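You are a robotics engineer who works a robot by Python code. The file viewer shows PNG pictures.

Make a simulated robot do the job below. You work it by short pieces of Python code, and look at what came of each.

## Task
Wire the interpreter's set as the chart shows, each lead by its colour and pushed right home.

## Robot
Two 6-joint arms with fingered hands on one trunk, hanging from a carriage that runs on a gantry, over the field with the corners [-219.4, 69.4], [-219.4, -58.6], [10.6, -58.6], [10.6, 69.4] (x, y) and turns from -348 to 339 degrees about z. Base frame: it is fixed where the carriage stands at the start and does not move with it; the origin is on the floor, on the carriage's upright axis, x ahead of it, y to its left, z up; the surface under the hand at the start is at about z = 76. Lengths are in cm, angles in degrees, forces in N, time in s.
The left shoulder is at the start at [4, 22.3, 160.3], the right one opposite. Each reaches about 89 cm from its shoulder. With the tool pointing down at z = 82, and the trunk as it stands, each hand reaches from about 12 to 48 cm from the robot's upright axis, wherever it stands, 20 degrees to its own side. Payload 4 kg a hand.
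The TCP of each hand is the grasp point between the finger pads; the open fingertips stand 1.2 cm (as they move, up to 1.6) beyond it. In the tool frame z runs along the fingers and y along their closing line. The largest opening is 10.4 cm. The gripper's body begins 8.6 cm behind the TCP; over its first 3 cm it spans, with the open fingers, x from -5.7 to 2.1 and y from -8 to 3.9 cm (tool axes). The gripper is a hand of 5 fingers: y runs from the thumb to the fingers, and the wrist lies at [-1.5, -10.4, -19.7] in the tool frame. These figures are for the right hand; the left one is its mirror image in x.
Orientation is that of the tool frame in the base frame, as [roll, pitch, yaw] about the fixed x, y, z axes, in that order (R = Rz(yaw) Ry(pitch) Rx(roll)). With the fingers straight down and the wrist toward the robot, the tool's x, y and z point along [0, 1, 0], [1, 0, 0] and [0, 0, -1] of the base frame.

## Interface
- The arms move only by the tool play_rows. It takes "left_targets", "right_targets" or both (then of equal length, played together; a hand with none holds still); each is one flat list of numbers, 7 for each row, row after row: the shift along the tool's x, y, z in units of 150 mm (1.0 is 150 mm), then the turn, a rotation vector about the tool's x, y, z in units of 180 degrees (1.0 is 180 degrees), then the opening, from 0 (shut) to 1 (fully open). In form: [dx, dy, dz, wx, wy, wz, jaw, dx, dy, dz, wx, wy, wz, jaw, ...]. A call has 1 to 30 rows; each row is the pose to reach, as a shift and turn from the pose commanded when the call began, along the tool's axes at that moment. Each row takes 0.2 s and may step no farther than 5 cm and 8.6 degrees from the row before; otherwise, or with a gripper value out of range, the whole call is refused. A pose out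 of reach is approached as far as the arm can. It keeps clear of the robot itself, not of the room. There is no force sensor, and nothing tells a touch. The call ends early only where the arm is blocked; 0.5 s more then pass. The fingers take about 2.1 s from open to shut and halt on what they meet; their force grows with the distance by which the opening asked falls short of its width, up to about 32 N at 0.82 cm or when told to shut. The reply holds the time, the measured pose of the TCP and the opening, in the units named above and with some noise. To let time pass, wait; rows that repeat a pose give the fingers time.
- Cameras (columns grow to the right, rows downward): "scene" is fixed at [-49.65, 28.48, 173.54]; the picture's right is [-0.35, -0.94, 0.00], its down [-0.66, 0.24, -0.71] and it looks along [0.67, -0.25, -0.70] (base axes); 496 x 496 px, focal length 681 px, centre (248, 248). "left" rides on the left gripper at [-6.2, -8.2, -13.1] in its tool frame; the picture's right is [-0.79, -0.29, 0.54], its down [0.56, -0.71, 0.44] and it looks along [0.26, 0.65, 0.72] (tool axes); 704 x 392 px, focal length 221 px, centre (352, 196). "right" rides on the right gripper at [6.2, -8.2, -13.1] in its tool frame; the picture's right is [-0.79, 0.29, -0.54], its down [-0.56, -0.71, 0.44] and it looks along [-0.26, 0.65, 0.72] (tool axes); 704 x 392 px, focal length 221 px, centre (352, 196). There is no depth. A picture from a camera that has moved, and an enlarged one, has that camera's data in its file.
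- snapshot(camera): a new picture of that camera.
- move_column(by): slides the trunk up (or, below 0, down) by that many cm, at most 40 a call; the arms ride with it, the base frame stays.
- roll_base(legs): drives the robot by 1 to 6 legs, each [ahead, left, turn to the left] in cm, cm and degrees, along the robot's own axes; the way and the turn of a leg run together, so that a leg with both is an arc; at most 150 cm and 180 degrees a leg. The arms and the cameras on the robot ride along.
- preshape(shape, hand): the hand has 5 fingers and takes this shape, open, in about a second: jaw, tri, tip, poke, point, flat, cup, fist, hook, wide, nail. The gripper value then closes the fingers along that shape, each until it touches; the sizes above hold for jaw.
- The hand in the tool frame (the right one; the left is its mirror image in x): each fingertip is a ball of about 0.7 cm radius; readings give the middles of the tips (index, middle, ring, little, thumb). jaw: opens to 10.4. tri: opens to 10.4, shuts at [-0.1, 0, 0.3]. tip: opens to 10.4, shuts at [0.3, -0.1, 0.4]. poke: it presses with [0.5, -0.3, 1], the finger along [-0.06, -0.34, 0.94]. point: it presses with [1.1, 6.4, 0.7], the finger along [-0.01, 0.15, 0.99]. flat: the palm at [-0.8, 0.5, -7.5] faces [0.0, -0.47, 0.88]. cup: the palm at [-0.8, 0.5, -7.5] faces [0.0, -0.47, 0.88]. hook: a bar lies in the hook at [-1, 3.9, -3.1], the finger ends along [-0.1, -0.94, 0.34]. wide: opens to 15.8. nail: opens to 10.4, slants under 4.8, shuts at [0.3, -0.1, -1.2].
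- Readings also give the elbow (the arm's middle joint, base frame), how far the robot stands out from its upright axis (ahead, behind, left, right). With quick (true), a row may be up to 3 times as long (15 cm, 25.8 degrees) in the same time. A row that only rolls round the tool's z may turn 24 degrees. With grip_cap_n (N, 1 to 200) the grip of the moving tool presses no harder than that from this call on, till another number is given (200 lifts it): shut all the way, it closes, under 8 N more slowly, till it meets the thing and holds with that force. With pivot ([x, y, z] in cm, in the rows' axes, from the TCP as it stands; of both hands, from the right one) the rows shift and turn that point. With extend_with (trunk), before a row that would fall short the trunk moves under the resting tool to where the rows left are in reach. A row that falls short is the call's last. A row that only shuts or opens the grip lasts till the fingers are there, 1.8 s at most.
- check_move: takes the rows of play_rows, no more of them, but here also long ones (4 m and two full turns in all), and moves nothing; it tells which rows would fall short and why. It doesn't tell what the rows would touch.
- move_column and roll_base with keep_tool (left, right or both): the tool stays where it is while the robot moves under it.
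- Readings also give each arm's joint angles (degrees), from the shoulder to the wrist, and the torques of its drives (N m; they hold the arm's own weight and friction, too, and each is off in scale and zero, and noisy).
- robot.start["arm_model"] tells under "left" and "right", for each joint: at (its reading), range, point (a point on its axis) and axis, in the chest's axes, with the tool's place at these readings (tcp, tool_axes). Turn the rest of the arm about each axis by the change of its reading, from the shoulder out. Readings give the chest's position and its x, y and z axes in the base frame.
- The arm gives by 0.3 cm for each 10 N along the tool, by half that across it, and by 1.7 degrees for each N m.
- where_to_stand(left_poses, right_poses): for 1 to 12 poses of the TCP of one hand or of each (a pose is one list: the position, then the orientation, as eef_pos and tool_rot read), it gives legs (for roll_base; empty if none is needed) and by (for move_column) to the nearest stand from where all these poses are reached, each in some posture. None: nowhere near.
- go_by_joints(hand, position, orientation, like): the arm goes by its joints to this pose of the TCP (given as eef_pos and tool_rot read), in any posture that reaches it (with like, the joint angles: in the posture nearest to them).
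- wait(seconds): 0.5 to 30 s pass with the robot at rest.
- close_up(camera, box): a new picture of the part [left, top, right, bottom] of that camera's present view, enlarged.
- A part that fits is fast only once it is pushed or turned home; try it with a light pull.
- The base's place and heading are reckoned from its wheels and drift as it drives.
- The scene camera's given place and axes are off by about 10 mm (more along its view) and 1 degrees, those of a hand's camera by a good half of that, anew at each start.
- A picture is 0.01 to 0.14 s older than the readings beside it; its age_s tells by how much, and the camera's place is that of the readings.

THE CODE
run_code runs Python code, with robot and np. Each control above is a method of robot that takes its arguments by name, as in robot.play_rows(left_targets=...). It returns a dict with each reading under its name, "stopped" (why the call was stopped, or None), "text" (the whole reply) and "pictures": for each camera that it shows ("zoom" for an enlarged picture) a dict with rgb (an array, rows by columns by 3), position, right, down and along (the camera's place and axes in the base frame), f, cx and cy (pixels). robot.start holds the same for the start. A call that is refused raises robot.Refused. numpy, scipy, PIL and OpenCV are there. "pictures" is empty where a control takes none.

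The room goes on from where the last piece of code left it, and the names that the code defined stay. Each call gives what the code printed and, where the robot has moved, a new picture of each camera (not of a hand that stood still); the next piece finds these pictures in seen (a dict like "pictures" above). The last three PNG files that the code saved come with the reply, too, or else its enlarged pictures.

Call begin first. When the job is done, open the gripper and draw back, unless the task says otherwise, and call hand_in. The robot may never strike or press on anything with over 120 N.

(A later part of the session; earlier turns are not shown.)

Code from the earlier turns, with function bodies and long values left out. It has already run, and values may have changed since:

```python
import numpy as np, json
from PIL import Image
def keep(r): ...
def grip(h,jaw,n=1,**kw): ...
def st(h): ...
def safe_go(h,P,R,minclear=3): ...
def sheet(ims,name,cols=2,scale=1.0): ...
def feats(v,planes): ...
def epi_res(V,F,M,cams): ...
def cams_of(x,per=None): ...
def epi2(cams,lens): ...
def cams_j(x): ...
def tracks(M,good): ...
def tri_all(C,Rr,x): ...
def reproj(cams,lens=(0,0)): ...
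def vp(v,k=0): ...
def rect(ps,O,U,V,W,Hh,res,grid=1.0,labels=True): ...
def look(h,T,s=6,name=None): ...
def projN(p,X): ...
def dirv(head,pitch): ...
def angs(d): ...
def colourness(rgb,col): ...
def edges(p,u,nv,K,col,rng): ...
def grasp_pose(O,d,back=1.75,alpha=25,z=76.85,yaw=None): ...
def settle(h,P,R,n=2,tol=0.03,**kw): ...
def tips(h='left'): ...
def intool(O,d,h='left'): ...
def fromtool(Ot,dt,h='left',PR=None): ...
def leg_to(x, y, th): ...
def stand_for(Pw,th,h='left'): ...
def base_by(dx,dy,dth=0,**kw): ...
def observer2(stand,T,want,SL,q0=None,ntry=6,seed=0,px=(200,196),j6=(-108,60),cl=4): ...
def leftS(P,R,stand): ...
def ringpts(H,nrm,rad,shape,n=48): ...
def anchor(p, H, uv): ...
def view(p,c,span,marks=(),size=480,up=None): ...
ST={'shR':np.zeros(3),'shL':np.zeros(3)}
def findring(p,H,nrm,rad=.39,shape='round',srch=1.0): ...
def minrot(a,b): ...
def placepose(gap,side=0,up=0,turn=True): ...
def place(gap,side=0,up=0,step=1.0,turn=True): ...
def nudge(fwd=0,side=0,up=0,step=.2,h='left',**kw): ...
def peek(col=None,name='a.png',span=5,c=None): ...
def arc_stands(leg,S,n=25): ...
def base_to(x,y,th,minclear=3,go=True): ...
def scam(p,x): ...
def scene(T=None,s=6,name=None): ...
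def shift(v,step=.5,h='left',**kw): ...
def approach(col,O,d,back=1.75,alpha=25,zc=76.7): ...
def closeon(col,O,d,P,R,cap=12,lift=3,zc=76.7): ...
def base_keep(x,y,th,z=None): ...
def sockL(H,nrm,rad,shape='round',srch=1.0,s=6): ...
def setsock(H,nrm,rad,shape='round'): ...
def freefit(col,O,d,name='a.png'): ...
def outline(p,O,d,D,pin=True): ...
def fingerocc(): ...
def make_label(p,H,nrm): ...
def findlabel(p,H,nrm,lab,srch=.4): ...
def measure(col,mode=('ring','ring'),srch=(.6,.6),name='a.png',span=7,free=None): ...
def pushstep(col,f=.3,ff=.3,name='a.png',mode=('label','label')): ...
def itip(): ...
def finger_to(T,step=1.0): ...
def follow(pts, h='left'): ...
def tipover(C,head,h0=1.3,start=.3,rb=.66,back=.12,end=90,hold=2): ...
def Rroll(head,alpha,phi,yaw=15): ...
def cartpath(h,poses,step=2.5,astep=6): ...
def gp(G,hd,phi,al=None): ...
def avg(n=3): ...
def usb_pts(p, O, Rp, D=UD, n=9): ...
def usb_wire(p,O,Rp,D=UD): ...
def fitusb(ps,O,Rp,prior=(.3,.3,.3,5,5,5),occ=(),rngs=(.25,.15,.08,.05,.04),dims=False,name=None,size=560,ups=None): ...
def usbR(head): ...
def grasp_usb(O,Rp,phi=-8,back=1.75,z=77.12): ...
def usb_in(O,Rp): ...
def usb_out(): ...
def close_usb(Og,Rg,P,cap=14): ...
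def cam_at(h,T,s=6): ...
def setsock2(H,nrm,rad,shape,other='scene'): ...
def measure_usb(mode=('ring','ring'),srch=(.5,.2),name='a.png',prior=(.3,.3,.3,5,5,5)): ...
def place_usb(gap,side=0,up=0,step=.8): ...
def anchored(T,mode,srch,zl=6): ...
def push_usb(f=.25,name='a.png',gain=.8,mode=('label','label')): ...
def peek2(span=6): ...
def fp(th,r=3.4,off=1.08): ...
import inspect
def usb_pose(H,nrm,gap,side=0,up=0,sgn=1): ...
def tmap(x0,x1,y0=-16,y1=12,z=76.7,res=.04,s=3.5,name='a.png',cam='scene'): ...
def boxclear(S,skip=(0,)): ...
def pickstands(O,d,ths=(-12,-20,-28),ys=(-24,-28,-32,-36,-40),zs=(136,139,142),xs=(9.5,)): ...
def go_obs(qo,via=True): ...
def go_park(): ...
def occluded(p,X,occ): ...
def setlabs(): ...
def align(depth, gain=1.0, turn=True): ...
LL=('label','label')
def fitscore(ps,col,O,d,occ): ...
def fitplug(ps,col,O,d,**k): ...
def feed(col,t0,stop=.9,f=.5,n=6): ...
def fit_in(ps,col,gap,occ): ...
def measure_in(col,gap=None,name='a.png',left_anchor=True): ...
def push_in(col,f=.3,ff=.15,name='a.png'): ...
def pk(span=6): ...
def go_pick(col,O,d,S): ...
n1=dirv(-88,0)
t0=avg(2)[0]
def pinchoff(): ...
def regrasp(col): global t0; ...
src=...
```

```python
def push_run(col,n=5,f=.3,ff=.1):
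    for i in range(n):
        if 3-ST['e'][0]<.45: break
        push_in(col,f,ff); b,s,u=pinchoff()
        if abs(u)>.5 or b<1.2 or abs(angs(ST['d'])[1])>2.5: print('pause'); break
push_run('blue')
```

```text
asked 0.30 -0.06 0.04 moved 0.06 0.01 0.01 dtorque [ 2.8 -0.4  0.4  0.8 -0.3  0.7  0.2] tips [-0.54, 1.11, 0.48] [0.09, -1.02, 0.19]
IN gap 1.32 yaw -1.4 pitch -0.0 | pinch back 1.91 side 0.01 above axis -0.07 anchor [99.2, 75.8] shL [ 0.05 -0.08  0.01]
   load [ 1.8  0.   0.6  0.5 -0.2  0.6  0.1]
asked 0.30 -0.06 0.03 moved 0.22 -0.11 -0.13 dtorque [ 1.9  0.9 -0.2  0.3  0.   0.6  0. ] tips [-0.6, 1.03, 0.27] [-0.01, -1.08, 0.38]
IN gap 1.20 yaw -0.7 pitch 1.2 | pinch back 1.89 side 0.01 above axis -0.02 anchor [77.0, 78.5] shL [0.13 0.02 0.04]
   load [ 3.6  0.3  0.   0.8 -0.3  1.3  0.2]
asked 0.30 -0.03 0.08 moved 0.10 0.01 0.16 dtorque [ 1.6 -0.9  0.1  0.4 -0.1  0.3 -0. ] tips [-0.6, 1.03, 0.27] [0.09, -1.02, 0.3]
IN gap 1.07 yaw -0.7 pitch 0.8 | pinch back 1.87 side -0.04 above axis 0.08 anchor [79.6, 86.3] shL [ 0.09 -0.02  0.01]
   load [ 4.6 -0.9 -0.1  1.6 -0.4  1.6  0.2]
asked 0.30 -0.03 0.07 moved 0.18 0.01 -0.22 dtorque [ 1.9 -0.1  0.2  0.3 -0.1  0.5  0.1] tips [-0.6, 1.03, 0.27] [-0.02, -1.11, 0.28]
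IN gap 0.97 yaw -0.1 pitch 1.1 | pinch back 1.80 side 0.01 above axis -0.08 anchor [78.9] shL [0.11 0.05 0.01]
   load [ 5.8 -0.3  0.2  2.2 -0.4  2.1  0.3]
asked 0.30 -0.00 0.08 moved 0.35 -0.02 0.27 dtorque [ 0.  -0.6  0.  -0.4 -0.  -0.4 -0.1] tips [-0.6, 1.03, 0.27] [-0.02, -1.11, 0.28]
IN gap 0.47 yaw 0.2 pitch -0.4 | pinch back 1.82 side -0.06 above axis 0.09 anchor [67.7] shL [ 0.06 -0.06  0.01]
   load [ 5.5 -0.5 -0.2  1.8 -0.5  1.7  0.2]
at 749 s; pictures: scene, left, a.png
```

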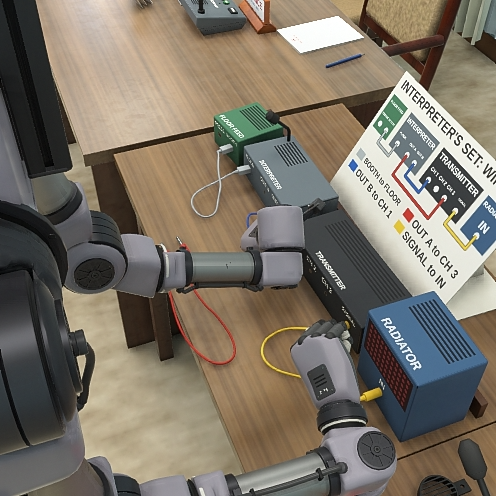

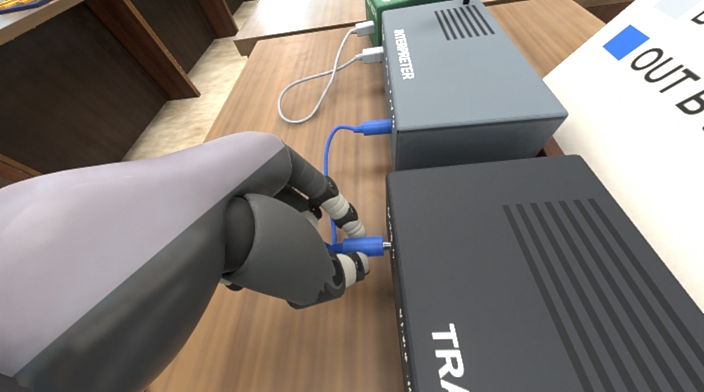

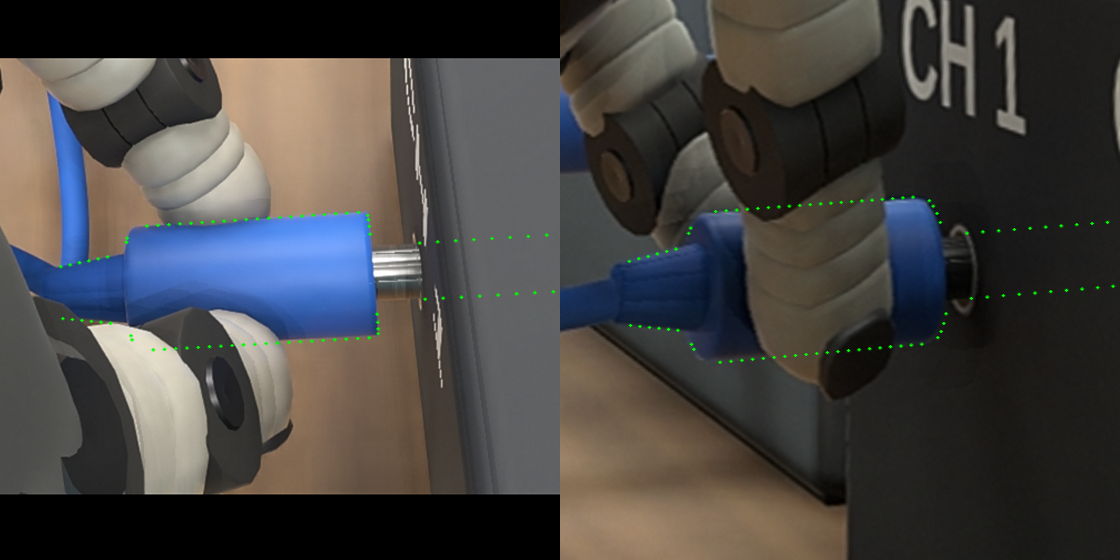

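```python
ims=[]
for f,u in ((.3,0),(.3,.02),(.25,.04),(.2,.04)):
    nudge(f,0,u,step=.1); print('load',avg(1)[0]-t0); ims+=pk()
sheet(ims[0::2]+ims[1::2],'a.png',4)
```

```text
asked 0.30 0.00 0.00 moved 0.25 0.05 -0.14 dtorque [ 0.8 -0.1  0.5 -0.3 -0.1 -0.   0.1] tips [-0.6, 1.03, 0.27] [-0.02, -1.11, 0.28]
load [ 6.6 -0.5  0.   2.1 -0.6  1.7  0.3]
asked 0.30 0.00 0.02 moved 0.28 -0.03 0.07 dtorque [-0.4  0.7  0.4 -0.3  0.1  0.  -0. ] tips [-0.6, 1.03, 0.27] [-0.02, -1.11, 0.28]
load [ 5.7  0.1  0.2  2.  -0.5  1.7  0.2]
asked 0.25 0.00 0.04 moved 0.04 0.01 0.00 dtorque [ 3.1 -0.2 -0.3  0.4 -0.3  0.7  0.2] tips [-0.6, 1.03, 0.27] [-0.02, -1.11, 0.28]
load [ 8.7  0.2  0.6  2.7 -0.8  2.5  0.3]
asked 0.20 0.00 0.04 moved 0.03 0.01 0.00 dtorque [ 1.5  1.  -0.6  1.  -0.1  0.3  0. ] tips [-0.6, 1.03, 0.27] [-0.02, -1.11, 0.28]
load [10.   0.7  0.   3.8 -1.1  2.8  0.4]
at 755 s; pictures: scene, left, a.png
```

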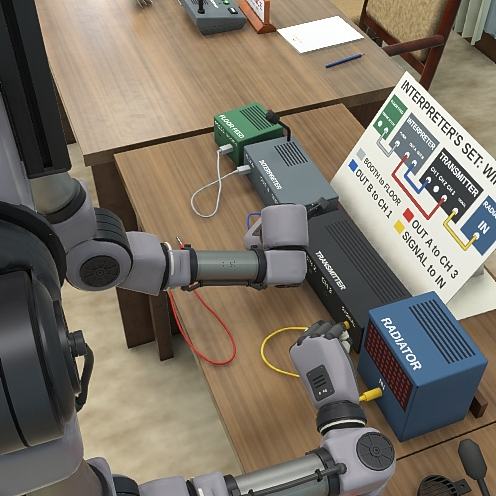

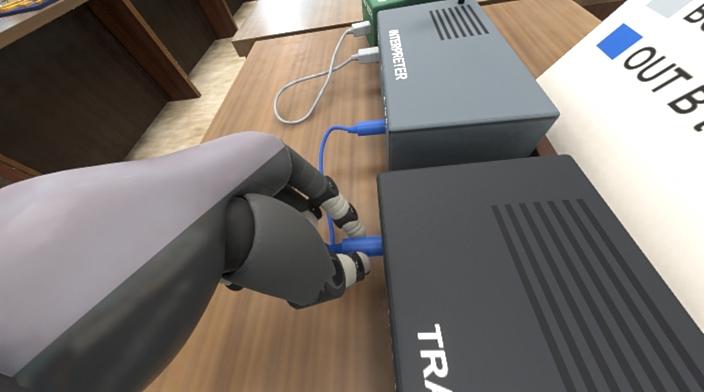

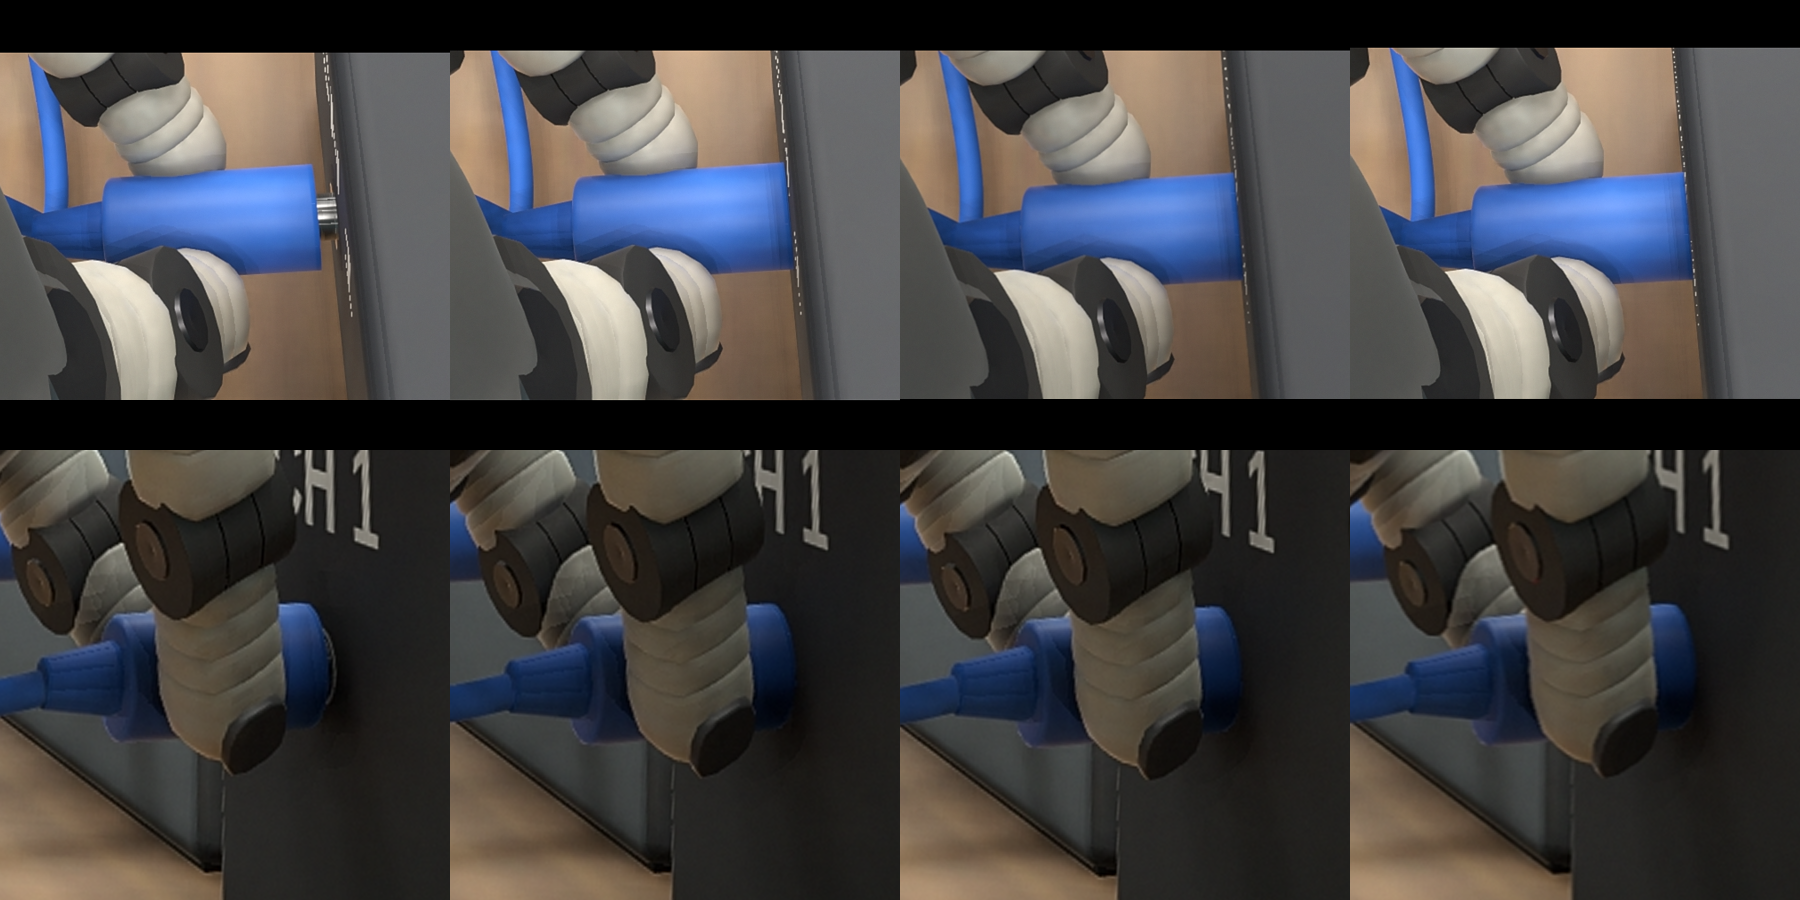

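```python
nudge(-1.15,0.05,-.27,step=.15); print(avg(2)[0]-t0); ims=pk()
nudge(-.35,0,-.06,step=.1); print(avg(2)[0]-t0); ims+=pk()
nudge(.35,0,.06); grip('left',.26,2); nudge(-.4,0,2.2,step=.5); ims+=pk(); nudge(-2,0,6,step=1.2); ims+=pk()
sheet(ims[0::2]+ims[1::2],'a.png',4)
```

```text
asked -1.15 0.05 -0.27 moved -0.08 -0.02 -0.02 dtorque [-7.9 -0.9 -0.2 -3.   0.7 -2.7 -0.2] tips [-0.6, 1.03, 0.27] [-0.02, -1.07, 0.3]
[ 1.7 -0.1  0.1  0.5 -0.4  0.1  0.1]
asked -0.35 0.00 -0.06 moved -0.18 0.19 0.12 dtorque [-3.1 -0.2  0.1 -0.8  0.3 -0.8 -0.1] tips [-0.6, 1.03, 0.27] [-0.02, -1.07, 0.3]
[-0.8  0.1  0.  -0.5 -0.2 -0.9  0. ]
asked 0.35 0.00 0.06 moved 0.01 -0.03 -0.08 dtorque [ 2.5 -0.8  0.1  1.2 -0.2  1.   0.1] tips [-0.6, 1.03, 0.27] [-0.11, -1.11, 0.27]
asked -0.40 0.00 2.20 moved -0.58 0.22 1.99 dtorque [ 0.1  0.2 -0.1 -0.4 -0.2  0.1  0. ] tips [-0.72, 1.95, 0.36] [-0.04, -2.18, 0.26]
asked -2.00 0.00 6.00 moved -2.03 0.06 6.00 dtorque [-1.2 -0.6 -0.6  0.1  0.1  0.   0. ] tips [-0.72, 1.95, 0.36] [-0.04, -2.18, 0.26]
at 767 s; pictures: scene, right, left, a.png
```

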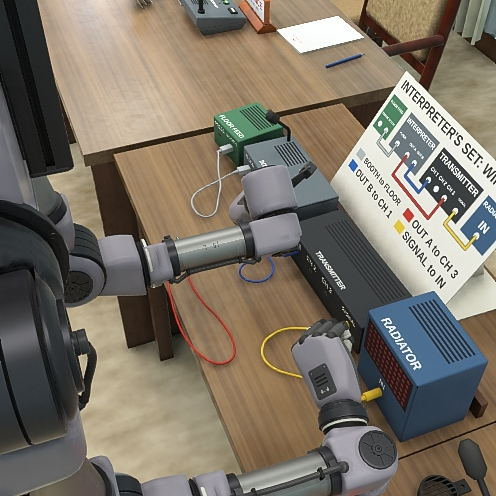

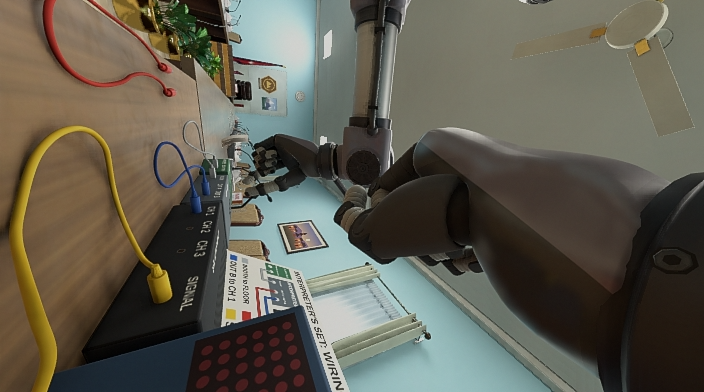

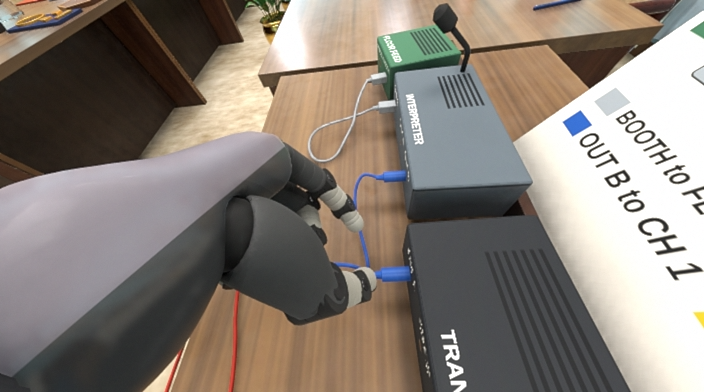

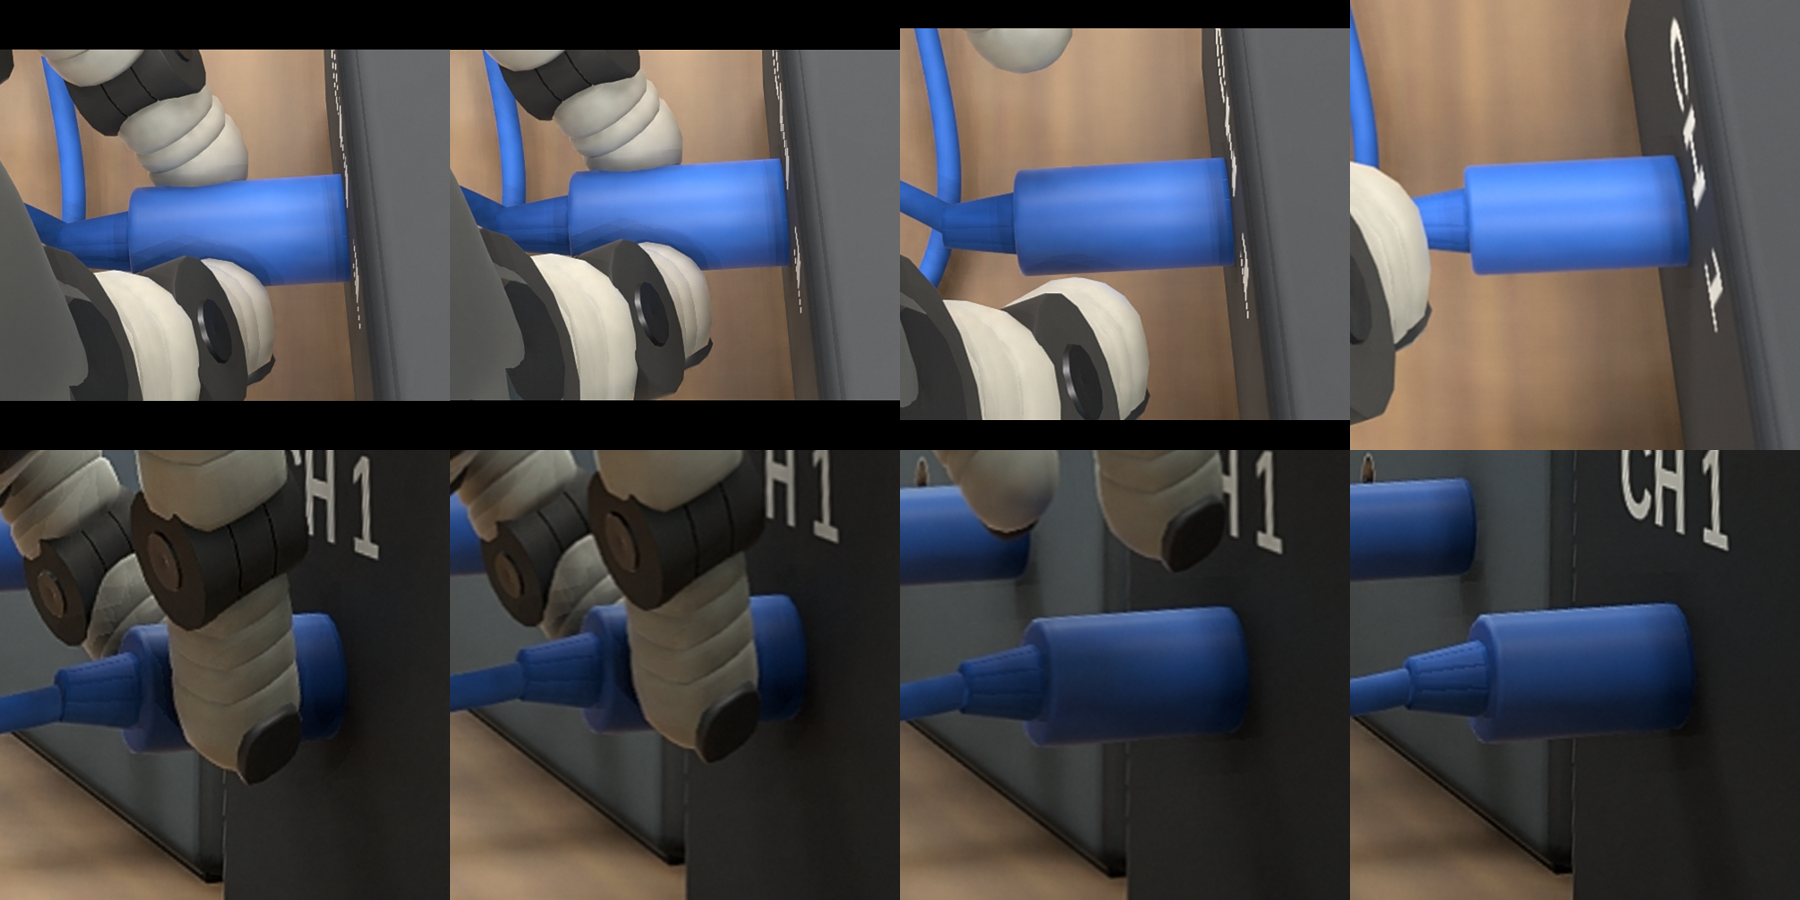

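```python
r=go_park()
P_,R_=gp((42,9,92),-85,0,25); r=safe_go('left',P_,R_); st('left')
tmap(12,68,y1=16);
pl=look('left',np.array([44,7,76.7]),3,'b.png')
```

```text
(np.float64(4.7), np.float64(13.3))
(np.float64(5.1), np.float64(14.6))
(np.float64(10.4), np.float64(22.7))
right [-39.13, -23.65, 133.13] [171.9, 4.2, -7.8] gap 0.04 q [58.1, 11.9, 0.0, 94.5, 4.8, -107.9, -0.1] tips [0.65, -0.5, -5.74] [2.03, 1.78, -1.94]
left [41.99, 9.37, 92.16] [-173.1, 23.8, 111.5] gap 2.89 q [-28.7, 12.2, 0.0, 120.3, -26.9, -87.6, 126.6] tips [-0.72, 1.95, 0.36] [-0.04, -2.18, 0.26]
at 777 s; pictures: scene, right, left, a.png, b.png
```

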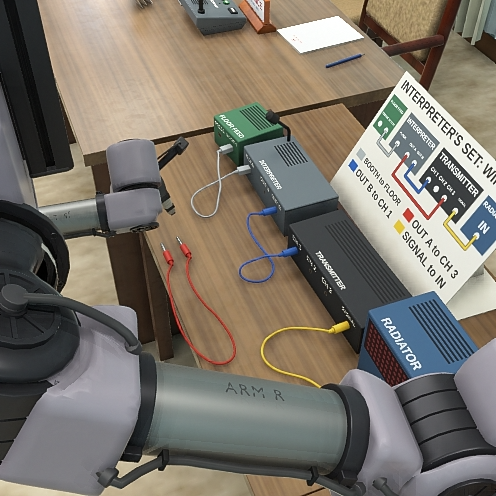

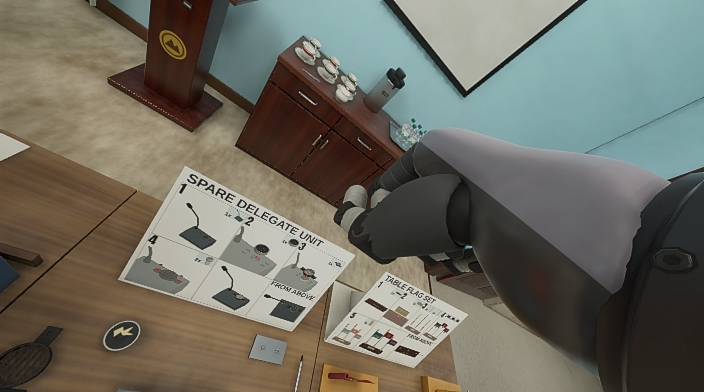

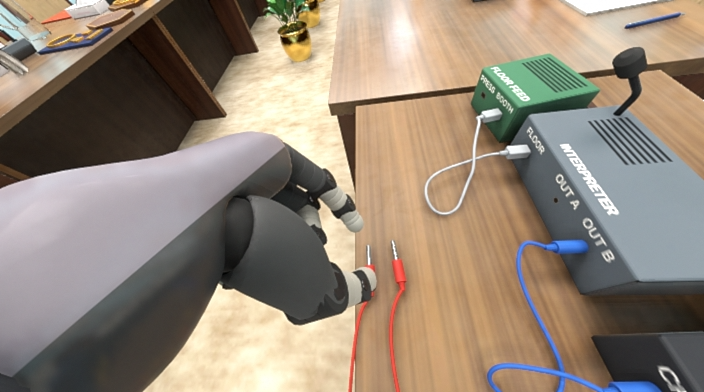

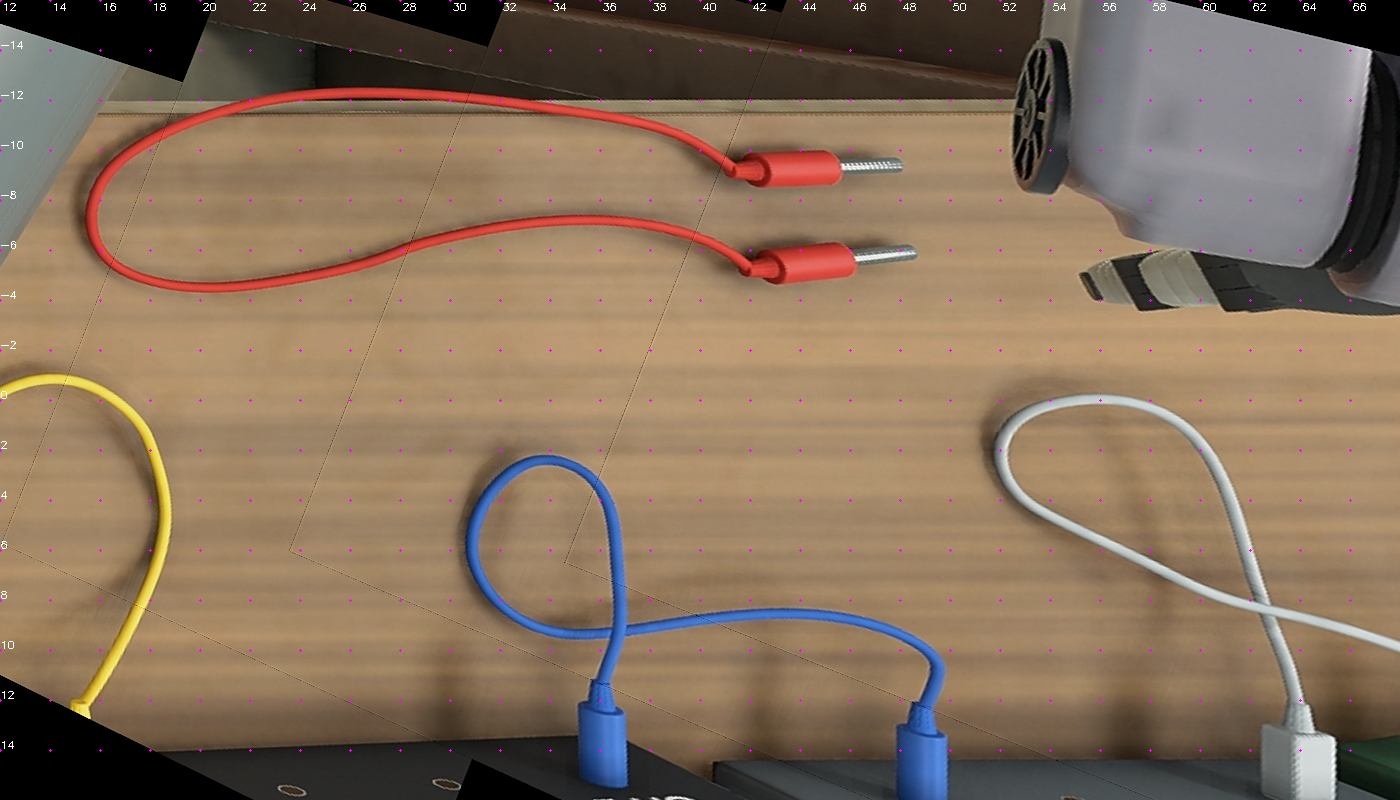

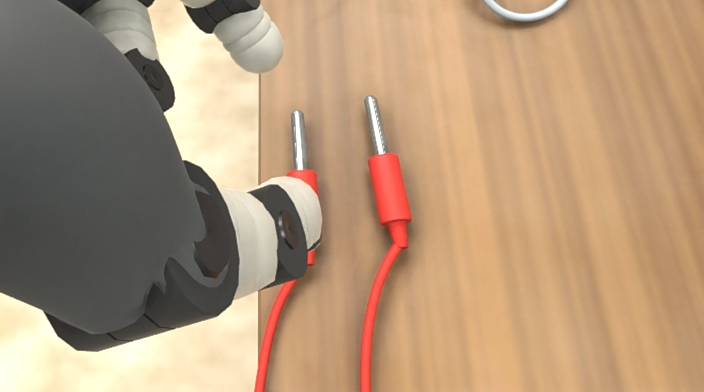

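```python
ps_=scene(np.array([44,7.5,76.7]),6)
O1r,d1r,_,i1=fitplug([pl],'red',np.array([45.5,5.5,76.7]),dirv(4,0),z=76.7,pitch=0,rngs=(.7,.35,.2,.1,.05))
O1s,d1s,_,i2=fitplug([ps_],'red',np.array([45.5,5.5,76.7]),dirv(4,0),z=76.7,pitch=0,rngs=(.7,.35,.2,.1,.05))
O2s,d2s,_,i3=fitplug([ps_],'red',np.array([45.0,9.3,76.7]),dirv(1,0),z=76.7,pitch=0,rngs=(.7,.35,.2,.1,.05))
sheet(i1+i2+i3,'a.png',3)
OA=O2s+(O1r-O1s);dA=d2s
pickstands(OA,dA,ths=(-15,-22,-30),ys=(-14,-18,-22,-26),zs=(138,),xs=(5,9.5))
```

```text
red O [45.59  5.5  76.7 ] head/pitch [5.9 0. ]  [(64, 0.21)]
red O [45.52  5.63 76.7 ] head/pitch [6.4 0. ]  [(60, 0.37)]
red O [44.95  9.32 76.7 ] head/pitch [2.3 0. ]  [(60, 0.39)]
(5, -18, -15, 138) [-18.  -5.   0.  90. -45. -75. 142.] 18 L (11.5, 1) R 10.6
(5, -22, -15, 138) [-20.   1.   0.  91. -39. -74. 143.] 24 L (11.5, 1) R 11.8
(5, -26, -15, 138) [-22.   7.   0.  92. -33. -74. 143.] 29 L (11.5, 1) R 13.7
(9.5, -18, -15, 138) [-25.  -7.   0.  94. -47. -72. 144.] 16 L (11.5, 1) R 10.6
(9.5, -22, -15, 138) [-27.  -1.   0.  95. -41. -72. 144.] 22 L (11.5, 1) R 11.8
(9.5, -26, -15, 138) [-28.   6.   0.  96. -35. -72. 145.] 27 L (11.5, 1) R 13.7
(5, -14, -22, 138) [-21.  -6.   0.  91. -45. -78. 148.] 17 L (11.5, 1) R 10.4
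(5, -18, -22, 138) [-23.  -1.   0.  93. -39. -78. 148.] 22 L (11.5, 1) R 11.3
(5, -22, -22, 138) [-26.   5.   0.  95. -34. -77. 150.] 22 L (11.5, 1) R 13.1
(5, -26, -22, 138) [-28.  12.   0.  95. -28. -76. 151.] 21 L (11.5, 1) R 15.4
(9.5, -18, -22, 138) [-30.  -4.   0.  97. -43. -75. 150.] 19 L (11.5, 1) R 11.3
(9.5, -22, -22, 138) [-32.   3.   0.  98. -37. -75. 151.] 21 L (11.5, 1) R 13.1
(9.5, -26, -22, 138) [-35.   9.   0.  98. -31. -74. 154.] 18 L (11.5, 1) R 15.4
(5, -14, -30, 138) [-26.  -2.   0.  95. -39. -82. 155.] 17 L (11.5, 1) R 10.9
(5, -18, -30, 138) [-29.   4.   0.  97. -33. -81. 156.] 16 L (11.5, 1) R 12.3
(5, -22, -30, 138) [-33.  10.   0.  98. -28. -79. 159.] 13 L (11.5, 1) R 14.5
(5, -26, -30, 138) [-36.  16.   0.  98. -22. -77. 162.] 10 L (11.5, 1) R 16.8
(9.5, -14, -30, 138) [-32.  -6.   0.  98. -43. -79. 156.] 16 L (11.5, 1) R 10.9
(9.5, -18, -30, 138) [-35.   0.   0. 100. -37. -78. 158.] 14 L (11.5, 1) R 12.3
(9.5, -22, -30, 138) [-39.   7.   0. 101. -32. -77. 161.] 11 L (11.5, 1) R 14.5
(9.5, -26, -30, 138) [-42.  13.   0. 100. -26. -74. 164.] 8 L (11.5, 1) R 16.8
at 777 s; pictures: a.png
```

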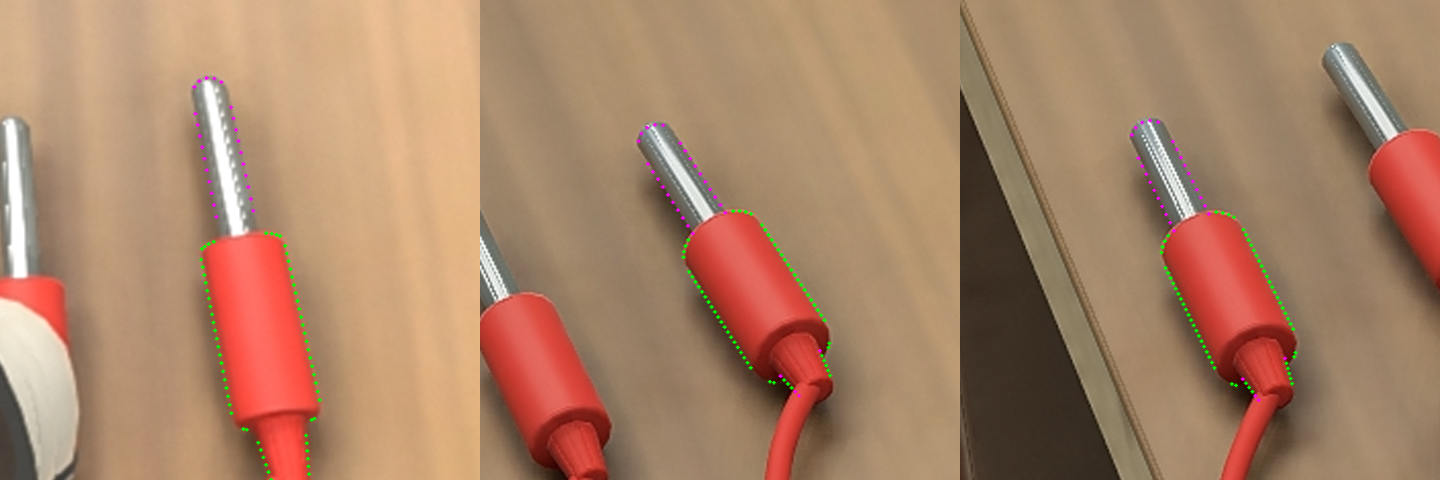

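```python
A=go_pick('red',OA,dA,(6,-23,-16,138))
```

```text
clear {'left': np.float64(18.3), 'right': np.float64(13.4)} max x 4.0 tcp path [[42.0, 9.0], [45.0, 8.0], [48.0, 8.0], [52.0, 7.0], [55.0, 8.0]]
stand [  3.8  10.1 -60.1 142.8]
clear {'left': np.float64(18.2), 'right': np.float64(14.0)} max x 4.0 tcp path [[55.0, 8.0], [52.0, 9.0], [49.0, 10.0], [46.0, 11.0], [42.0, 11.0]]
stand [  4.  -22.7 -16.2 142.9]
clear {'left': np.float64(18.3), 'right': np.float64(16.9)} max x 6.0 tcp path [[43.0, 11.0], [43.0, 11.0], [43.0, 11.0], [44.0, 11.0], [44.0, 11.0]]
stand [  6. -23. -16. 143.]
left [44.34, 10.77, 90.01] [-173.1, 23.8, -172.6] gap 2.89 q [-28.6, 12.3, 0.0, 120.7, -26.8, -88.0, 126.4] tips [-0.72, 1.95, 0.36] [-0.04, -2.18, 0.26]
left [42.82, 9.05, 84.14] [-173.5, 24.2, -161.3] gap 2.89 q [-25.1, 3.1, 0.0, 108.0, -35.6, -85.0, 136.5] tips [-0.72, 1.95, 0.36] [-0.04, -2.18, 0.26]
red O [45.02  9.28 76.7 ] head/pitch [2.3 0. ]  [(29, 0.16)]
red O [44.98  9.25 76.7 ] head/pitch [1.9 0. ]  [(39, 0.08)]
red O [45.15  9.29 76.7 ] head/pitch [1.5 0. ]  [(51, 0.31)]
to go [-0.03  0.08 -0.95] [ 0.1  0.3 -0.3]
left [42.96, 9.15, 78.08] [-172.9, 24.3, -161.6] gap 2.25 q [-23.5, 3.0, 0.0, 95.5, -36.3, -75.4, 142.6] tips [-0.72, 1.8, 0.54] [0.0, -2.06, 0.31]
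at 791 s; pictures: scene, right, left, c.png, b.png, a.png
```

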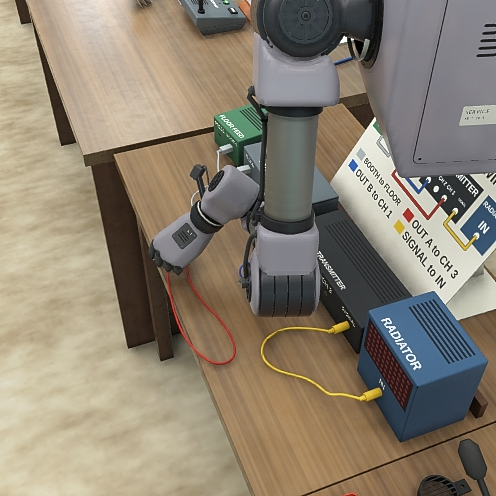

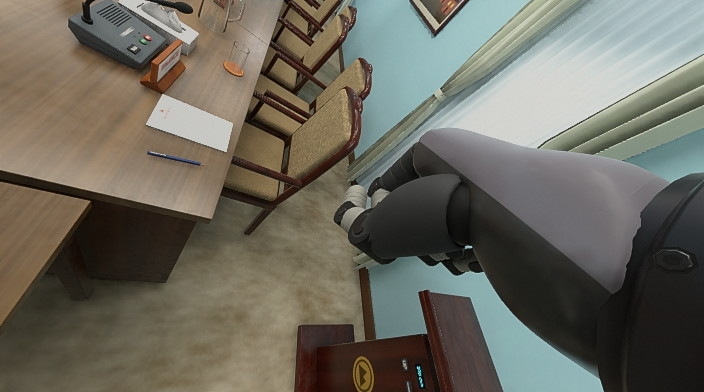

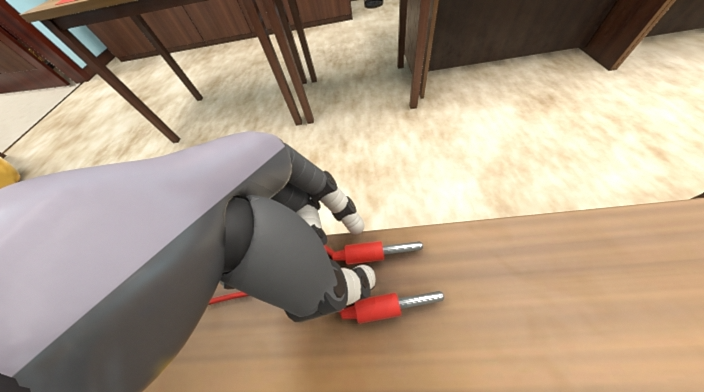

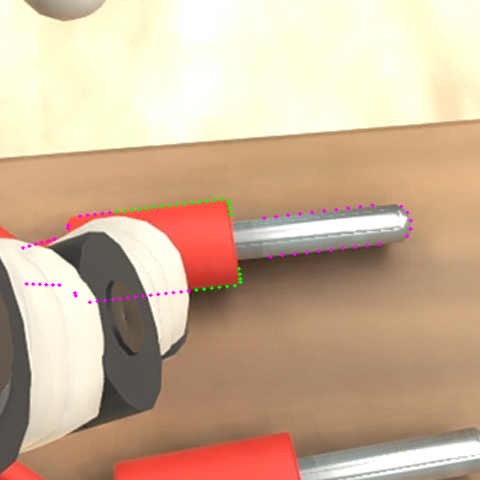

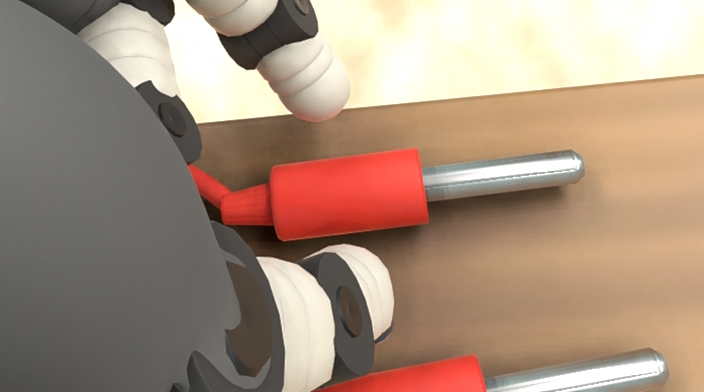

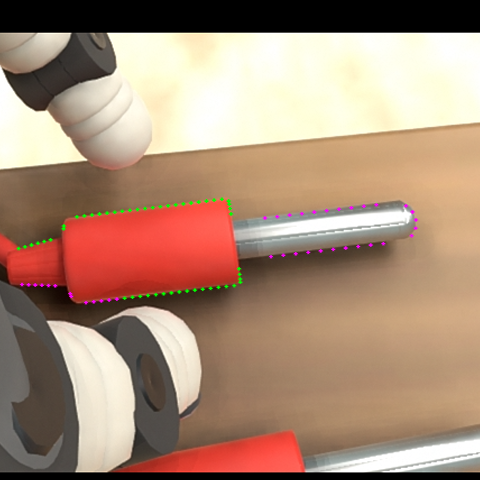

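```python
O,d,P,R=A
closeon('red',O,d,P-[0,0,.05],R,lift=3); ST['Ot']=np.array([-1.72,-.55,1.3])
```

```text
shift asked [-0.03  0.08 -1.  ] moved [-0.04  0.06 -0.82]
tips (array([43.25, 11.07, 76.95]), array([43.47,  7.37, 77.17]))
red O [45.09  9.3  76.7 ] head/pitch [1.4 0. ]  [(54, 0.64)]
left [42.96, 9.18, 77.09] [-173.0, 24.4, -161.5] gap 0.83 q [-22.9, 2.9, 0.0, 93.3, -36.7, -74.0, 143.8] tips [-0.64, 0.86, 0.46] [0.09, -1.23, 0.31]
shift asked [0 0 3] moved [-0.09 -0.03  2.99]
left [42.87, 9.15, 80.08] [-172.9, 24.2, -161.6] gap 0.41 q [-24.3, 3.2, 0.0, 99.9, -35.6, -78.3, 140.6] tips [-0.57, 1.01, 0.54] [-0.02, -1.38, 0.23]
red O [45.02  9.2  79.22] head/pitch [-1.1  2.6]  [(32, 0.11)]
in tool [-1.71 -0.41  1.27] [-0.87 -0.24  0.43] -> [-1.53 -0.42  1.7 ] [-0.88 -0.29  0.38]
at 795 s; pictures: scene, left, a.png
```

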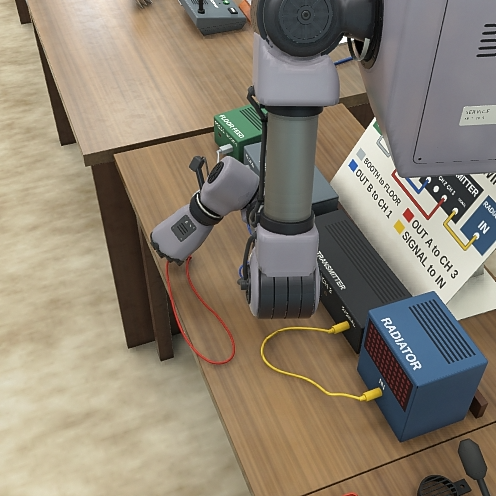

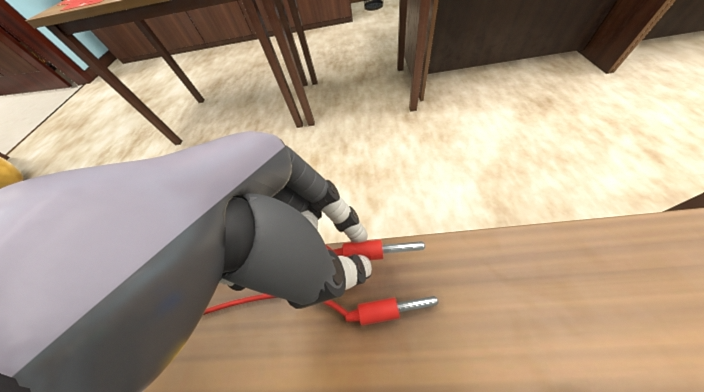

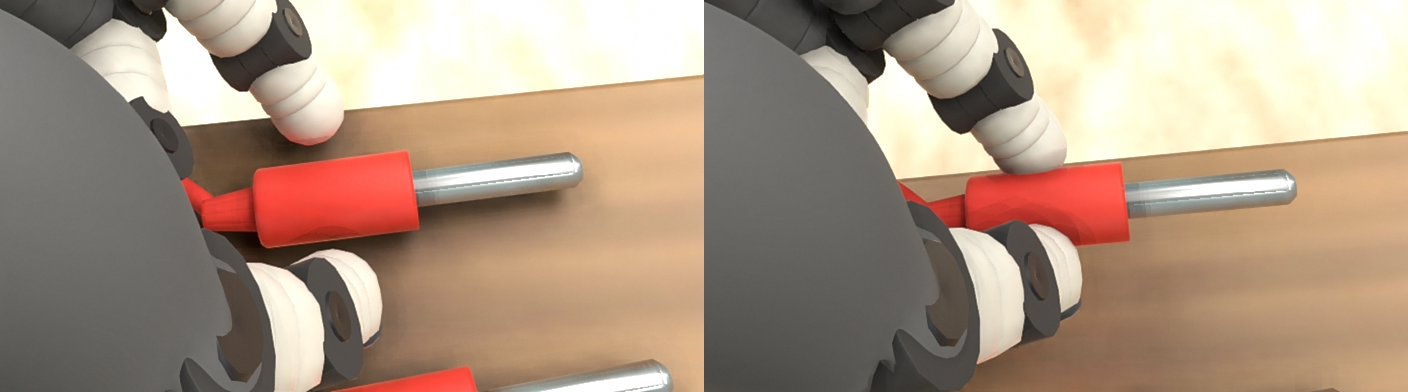

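```python
keep(robot.move_column(by=5.5)); st('left')
r=base_to(*stand_for((41,2),-50))
def snapL(): return robot.snapshot(camera='left')['pictures']['left']['rgb']
a=snapL()
if r: r=base_to(*stand_for((32,0),-85))
b=snapL(); st('left'); sheet([a,b],'a.png')
```

```text
left [42.89, 9.14, 85.46] [-172.9, 24.3, -161.5] gap 0.41 q [-24.3, 3.2, 0.0, 99.9, -35.7, -78.3, 140.6] tips [-0.57, 1.01, 0.54] [-0.02, -1.38, 0.23]
clear {'left': np.float64(8.8), 'right': np.float64(13.9)} max x 5.9 tcp path [[43.0, 9.0], [43.0, 7.0], [42.0, 5.0], [42.0, 4.0], [41.0, 2.0]]
stand [ -7.6  -3.9 -50.1 143.4]
clear {'left': np.float64(8.7), 'right': np.float64(13.8)} max x -7.6 tcp path [[41.0, 2.0], [39.0, 1.0], [37.0, 0.0], [34.0, -0.0], [32.0, -0.0]]
stand [-11.2  22.8 -85.  143.3]
left [32.09, -0.12, 85.61] [-173.1, 24.1, 129.4] gap 0.41 q [-24.1, 3.2, 0.0, 99.7, -35.7, -78.5, 140.6] tips [-0.57, 1.01, 0.54] [0.22, -1.14, 0.32]
at 801 s; pictures: scene, right, left, a.png
```

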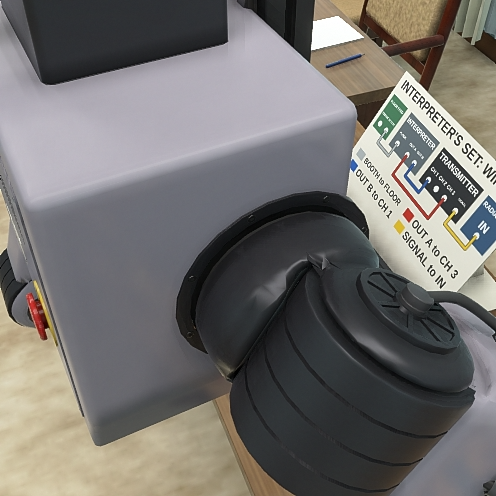

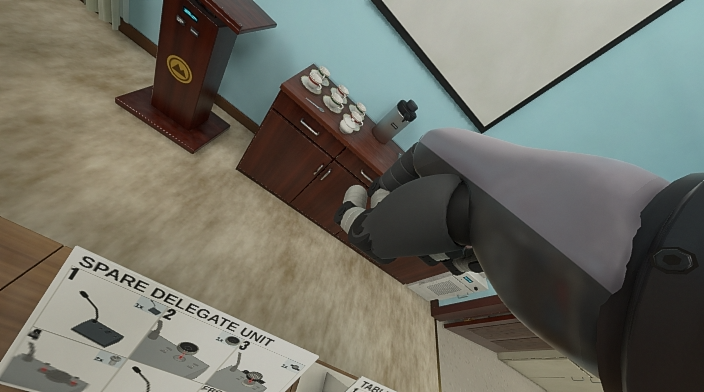

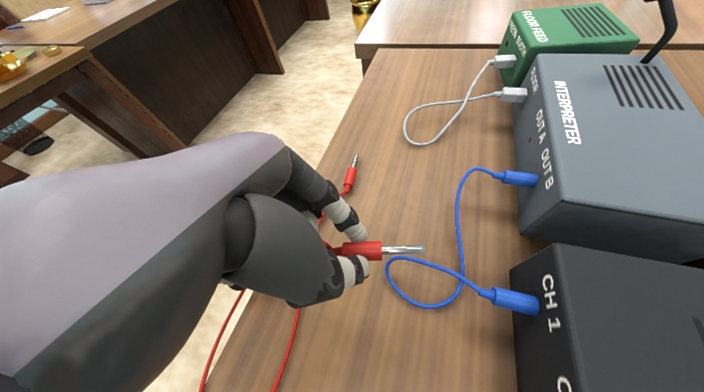

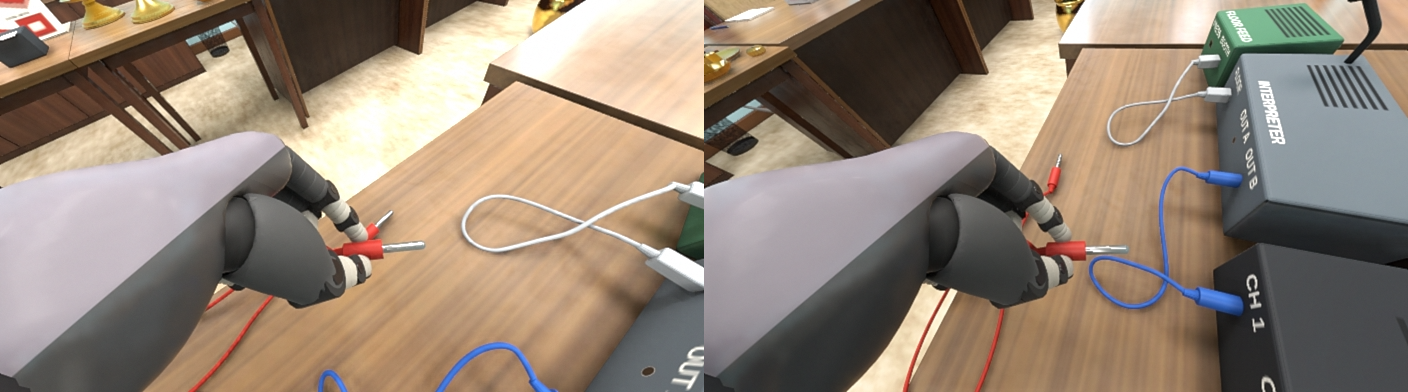

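```python
base_keep(-1.5,38,-91)
r=base_to(*stand_for((21.3,-3),-92))
st('left')
a=sockL(np.array([21.2,-14.1,80]),n1,.39); print(a[:2]); H3=a[0]
pl=look('left',H3+[3,0,1],2.5,'b.png'); Image.fromarray(a[2]).save('a.png')
```

```text
stand [ -1.6  37.8 -91.1 143.3]
left [32.04, -0.26, 85.46] [-173.2, 24.2, 129.1] gap 0.54 q [-4.1, -7.6, 0.0, 82.8, -45.7, -84.8, 143.3] tips [-0.57, 1.01, 0.54] [0.05, -1.28, 0.26]
clear {'left': np.float64(4.2), 'right': np.float64(24.8)} max x -1.6 tcp path [[32.0, -0.0], [29.0, -1.0], [27.0, -2.0], [24.0, -2.0], [21.0, -3.0]]
stand [-11.6  35.8 -92.  143.3]
left [21.38, -2.9, 85.47] [-173.3, 24.2, 128.0] gap 0.54 q [-4.1, -7.6, 0.0, 82.8, -45.7, -84.8, 143.3] tips [-0.57, 1.01, 0.54] [0.05, -1.28, 0.26]
(array([ 21.17, -14.09,  80.  ]), np.float32(15.584145))
at 807 s; pictures: scene, right, left, b.png, a.png
```

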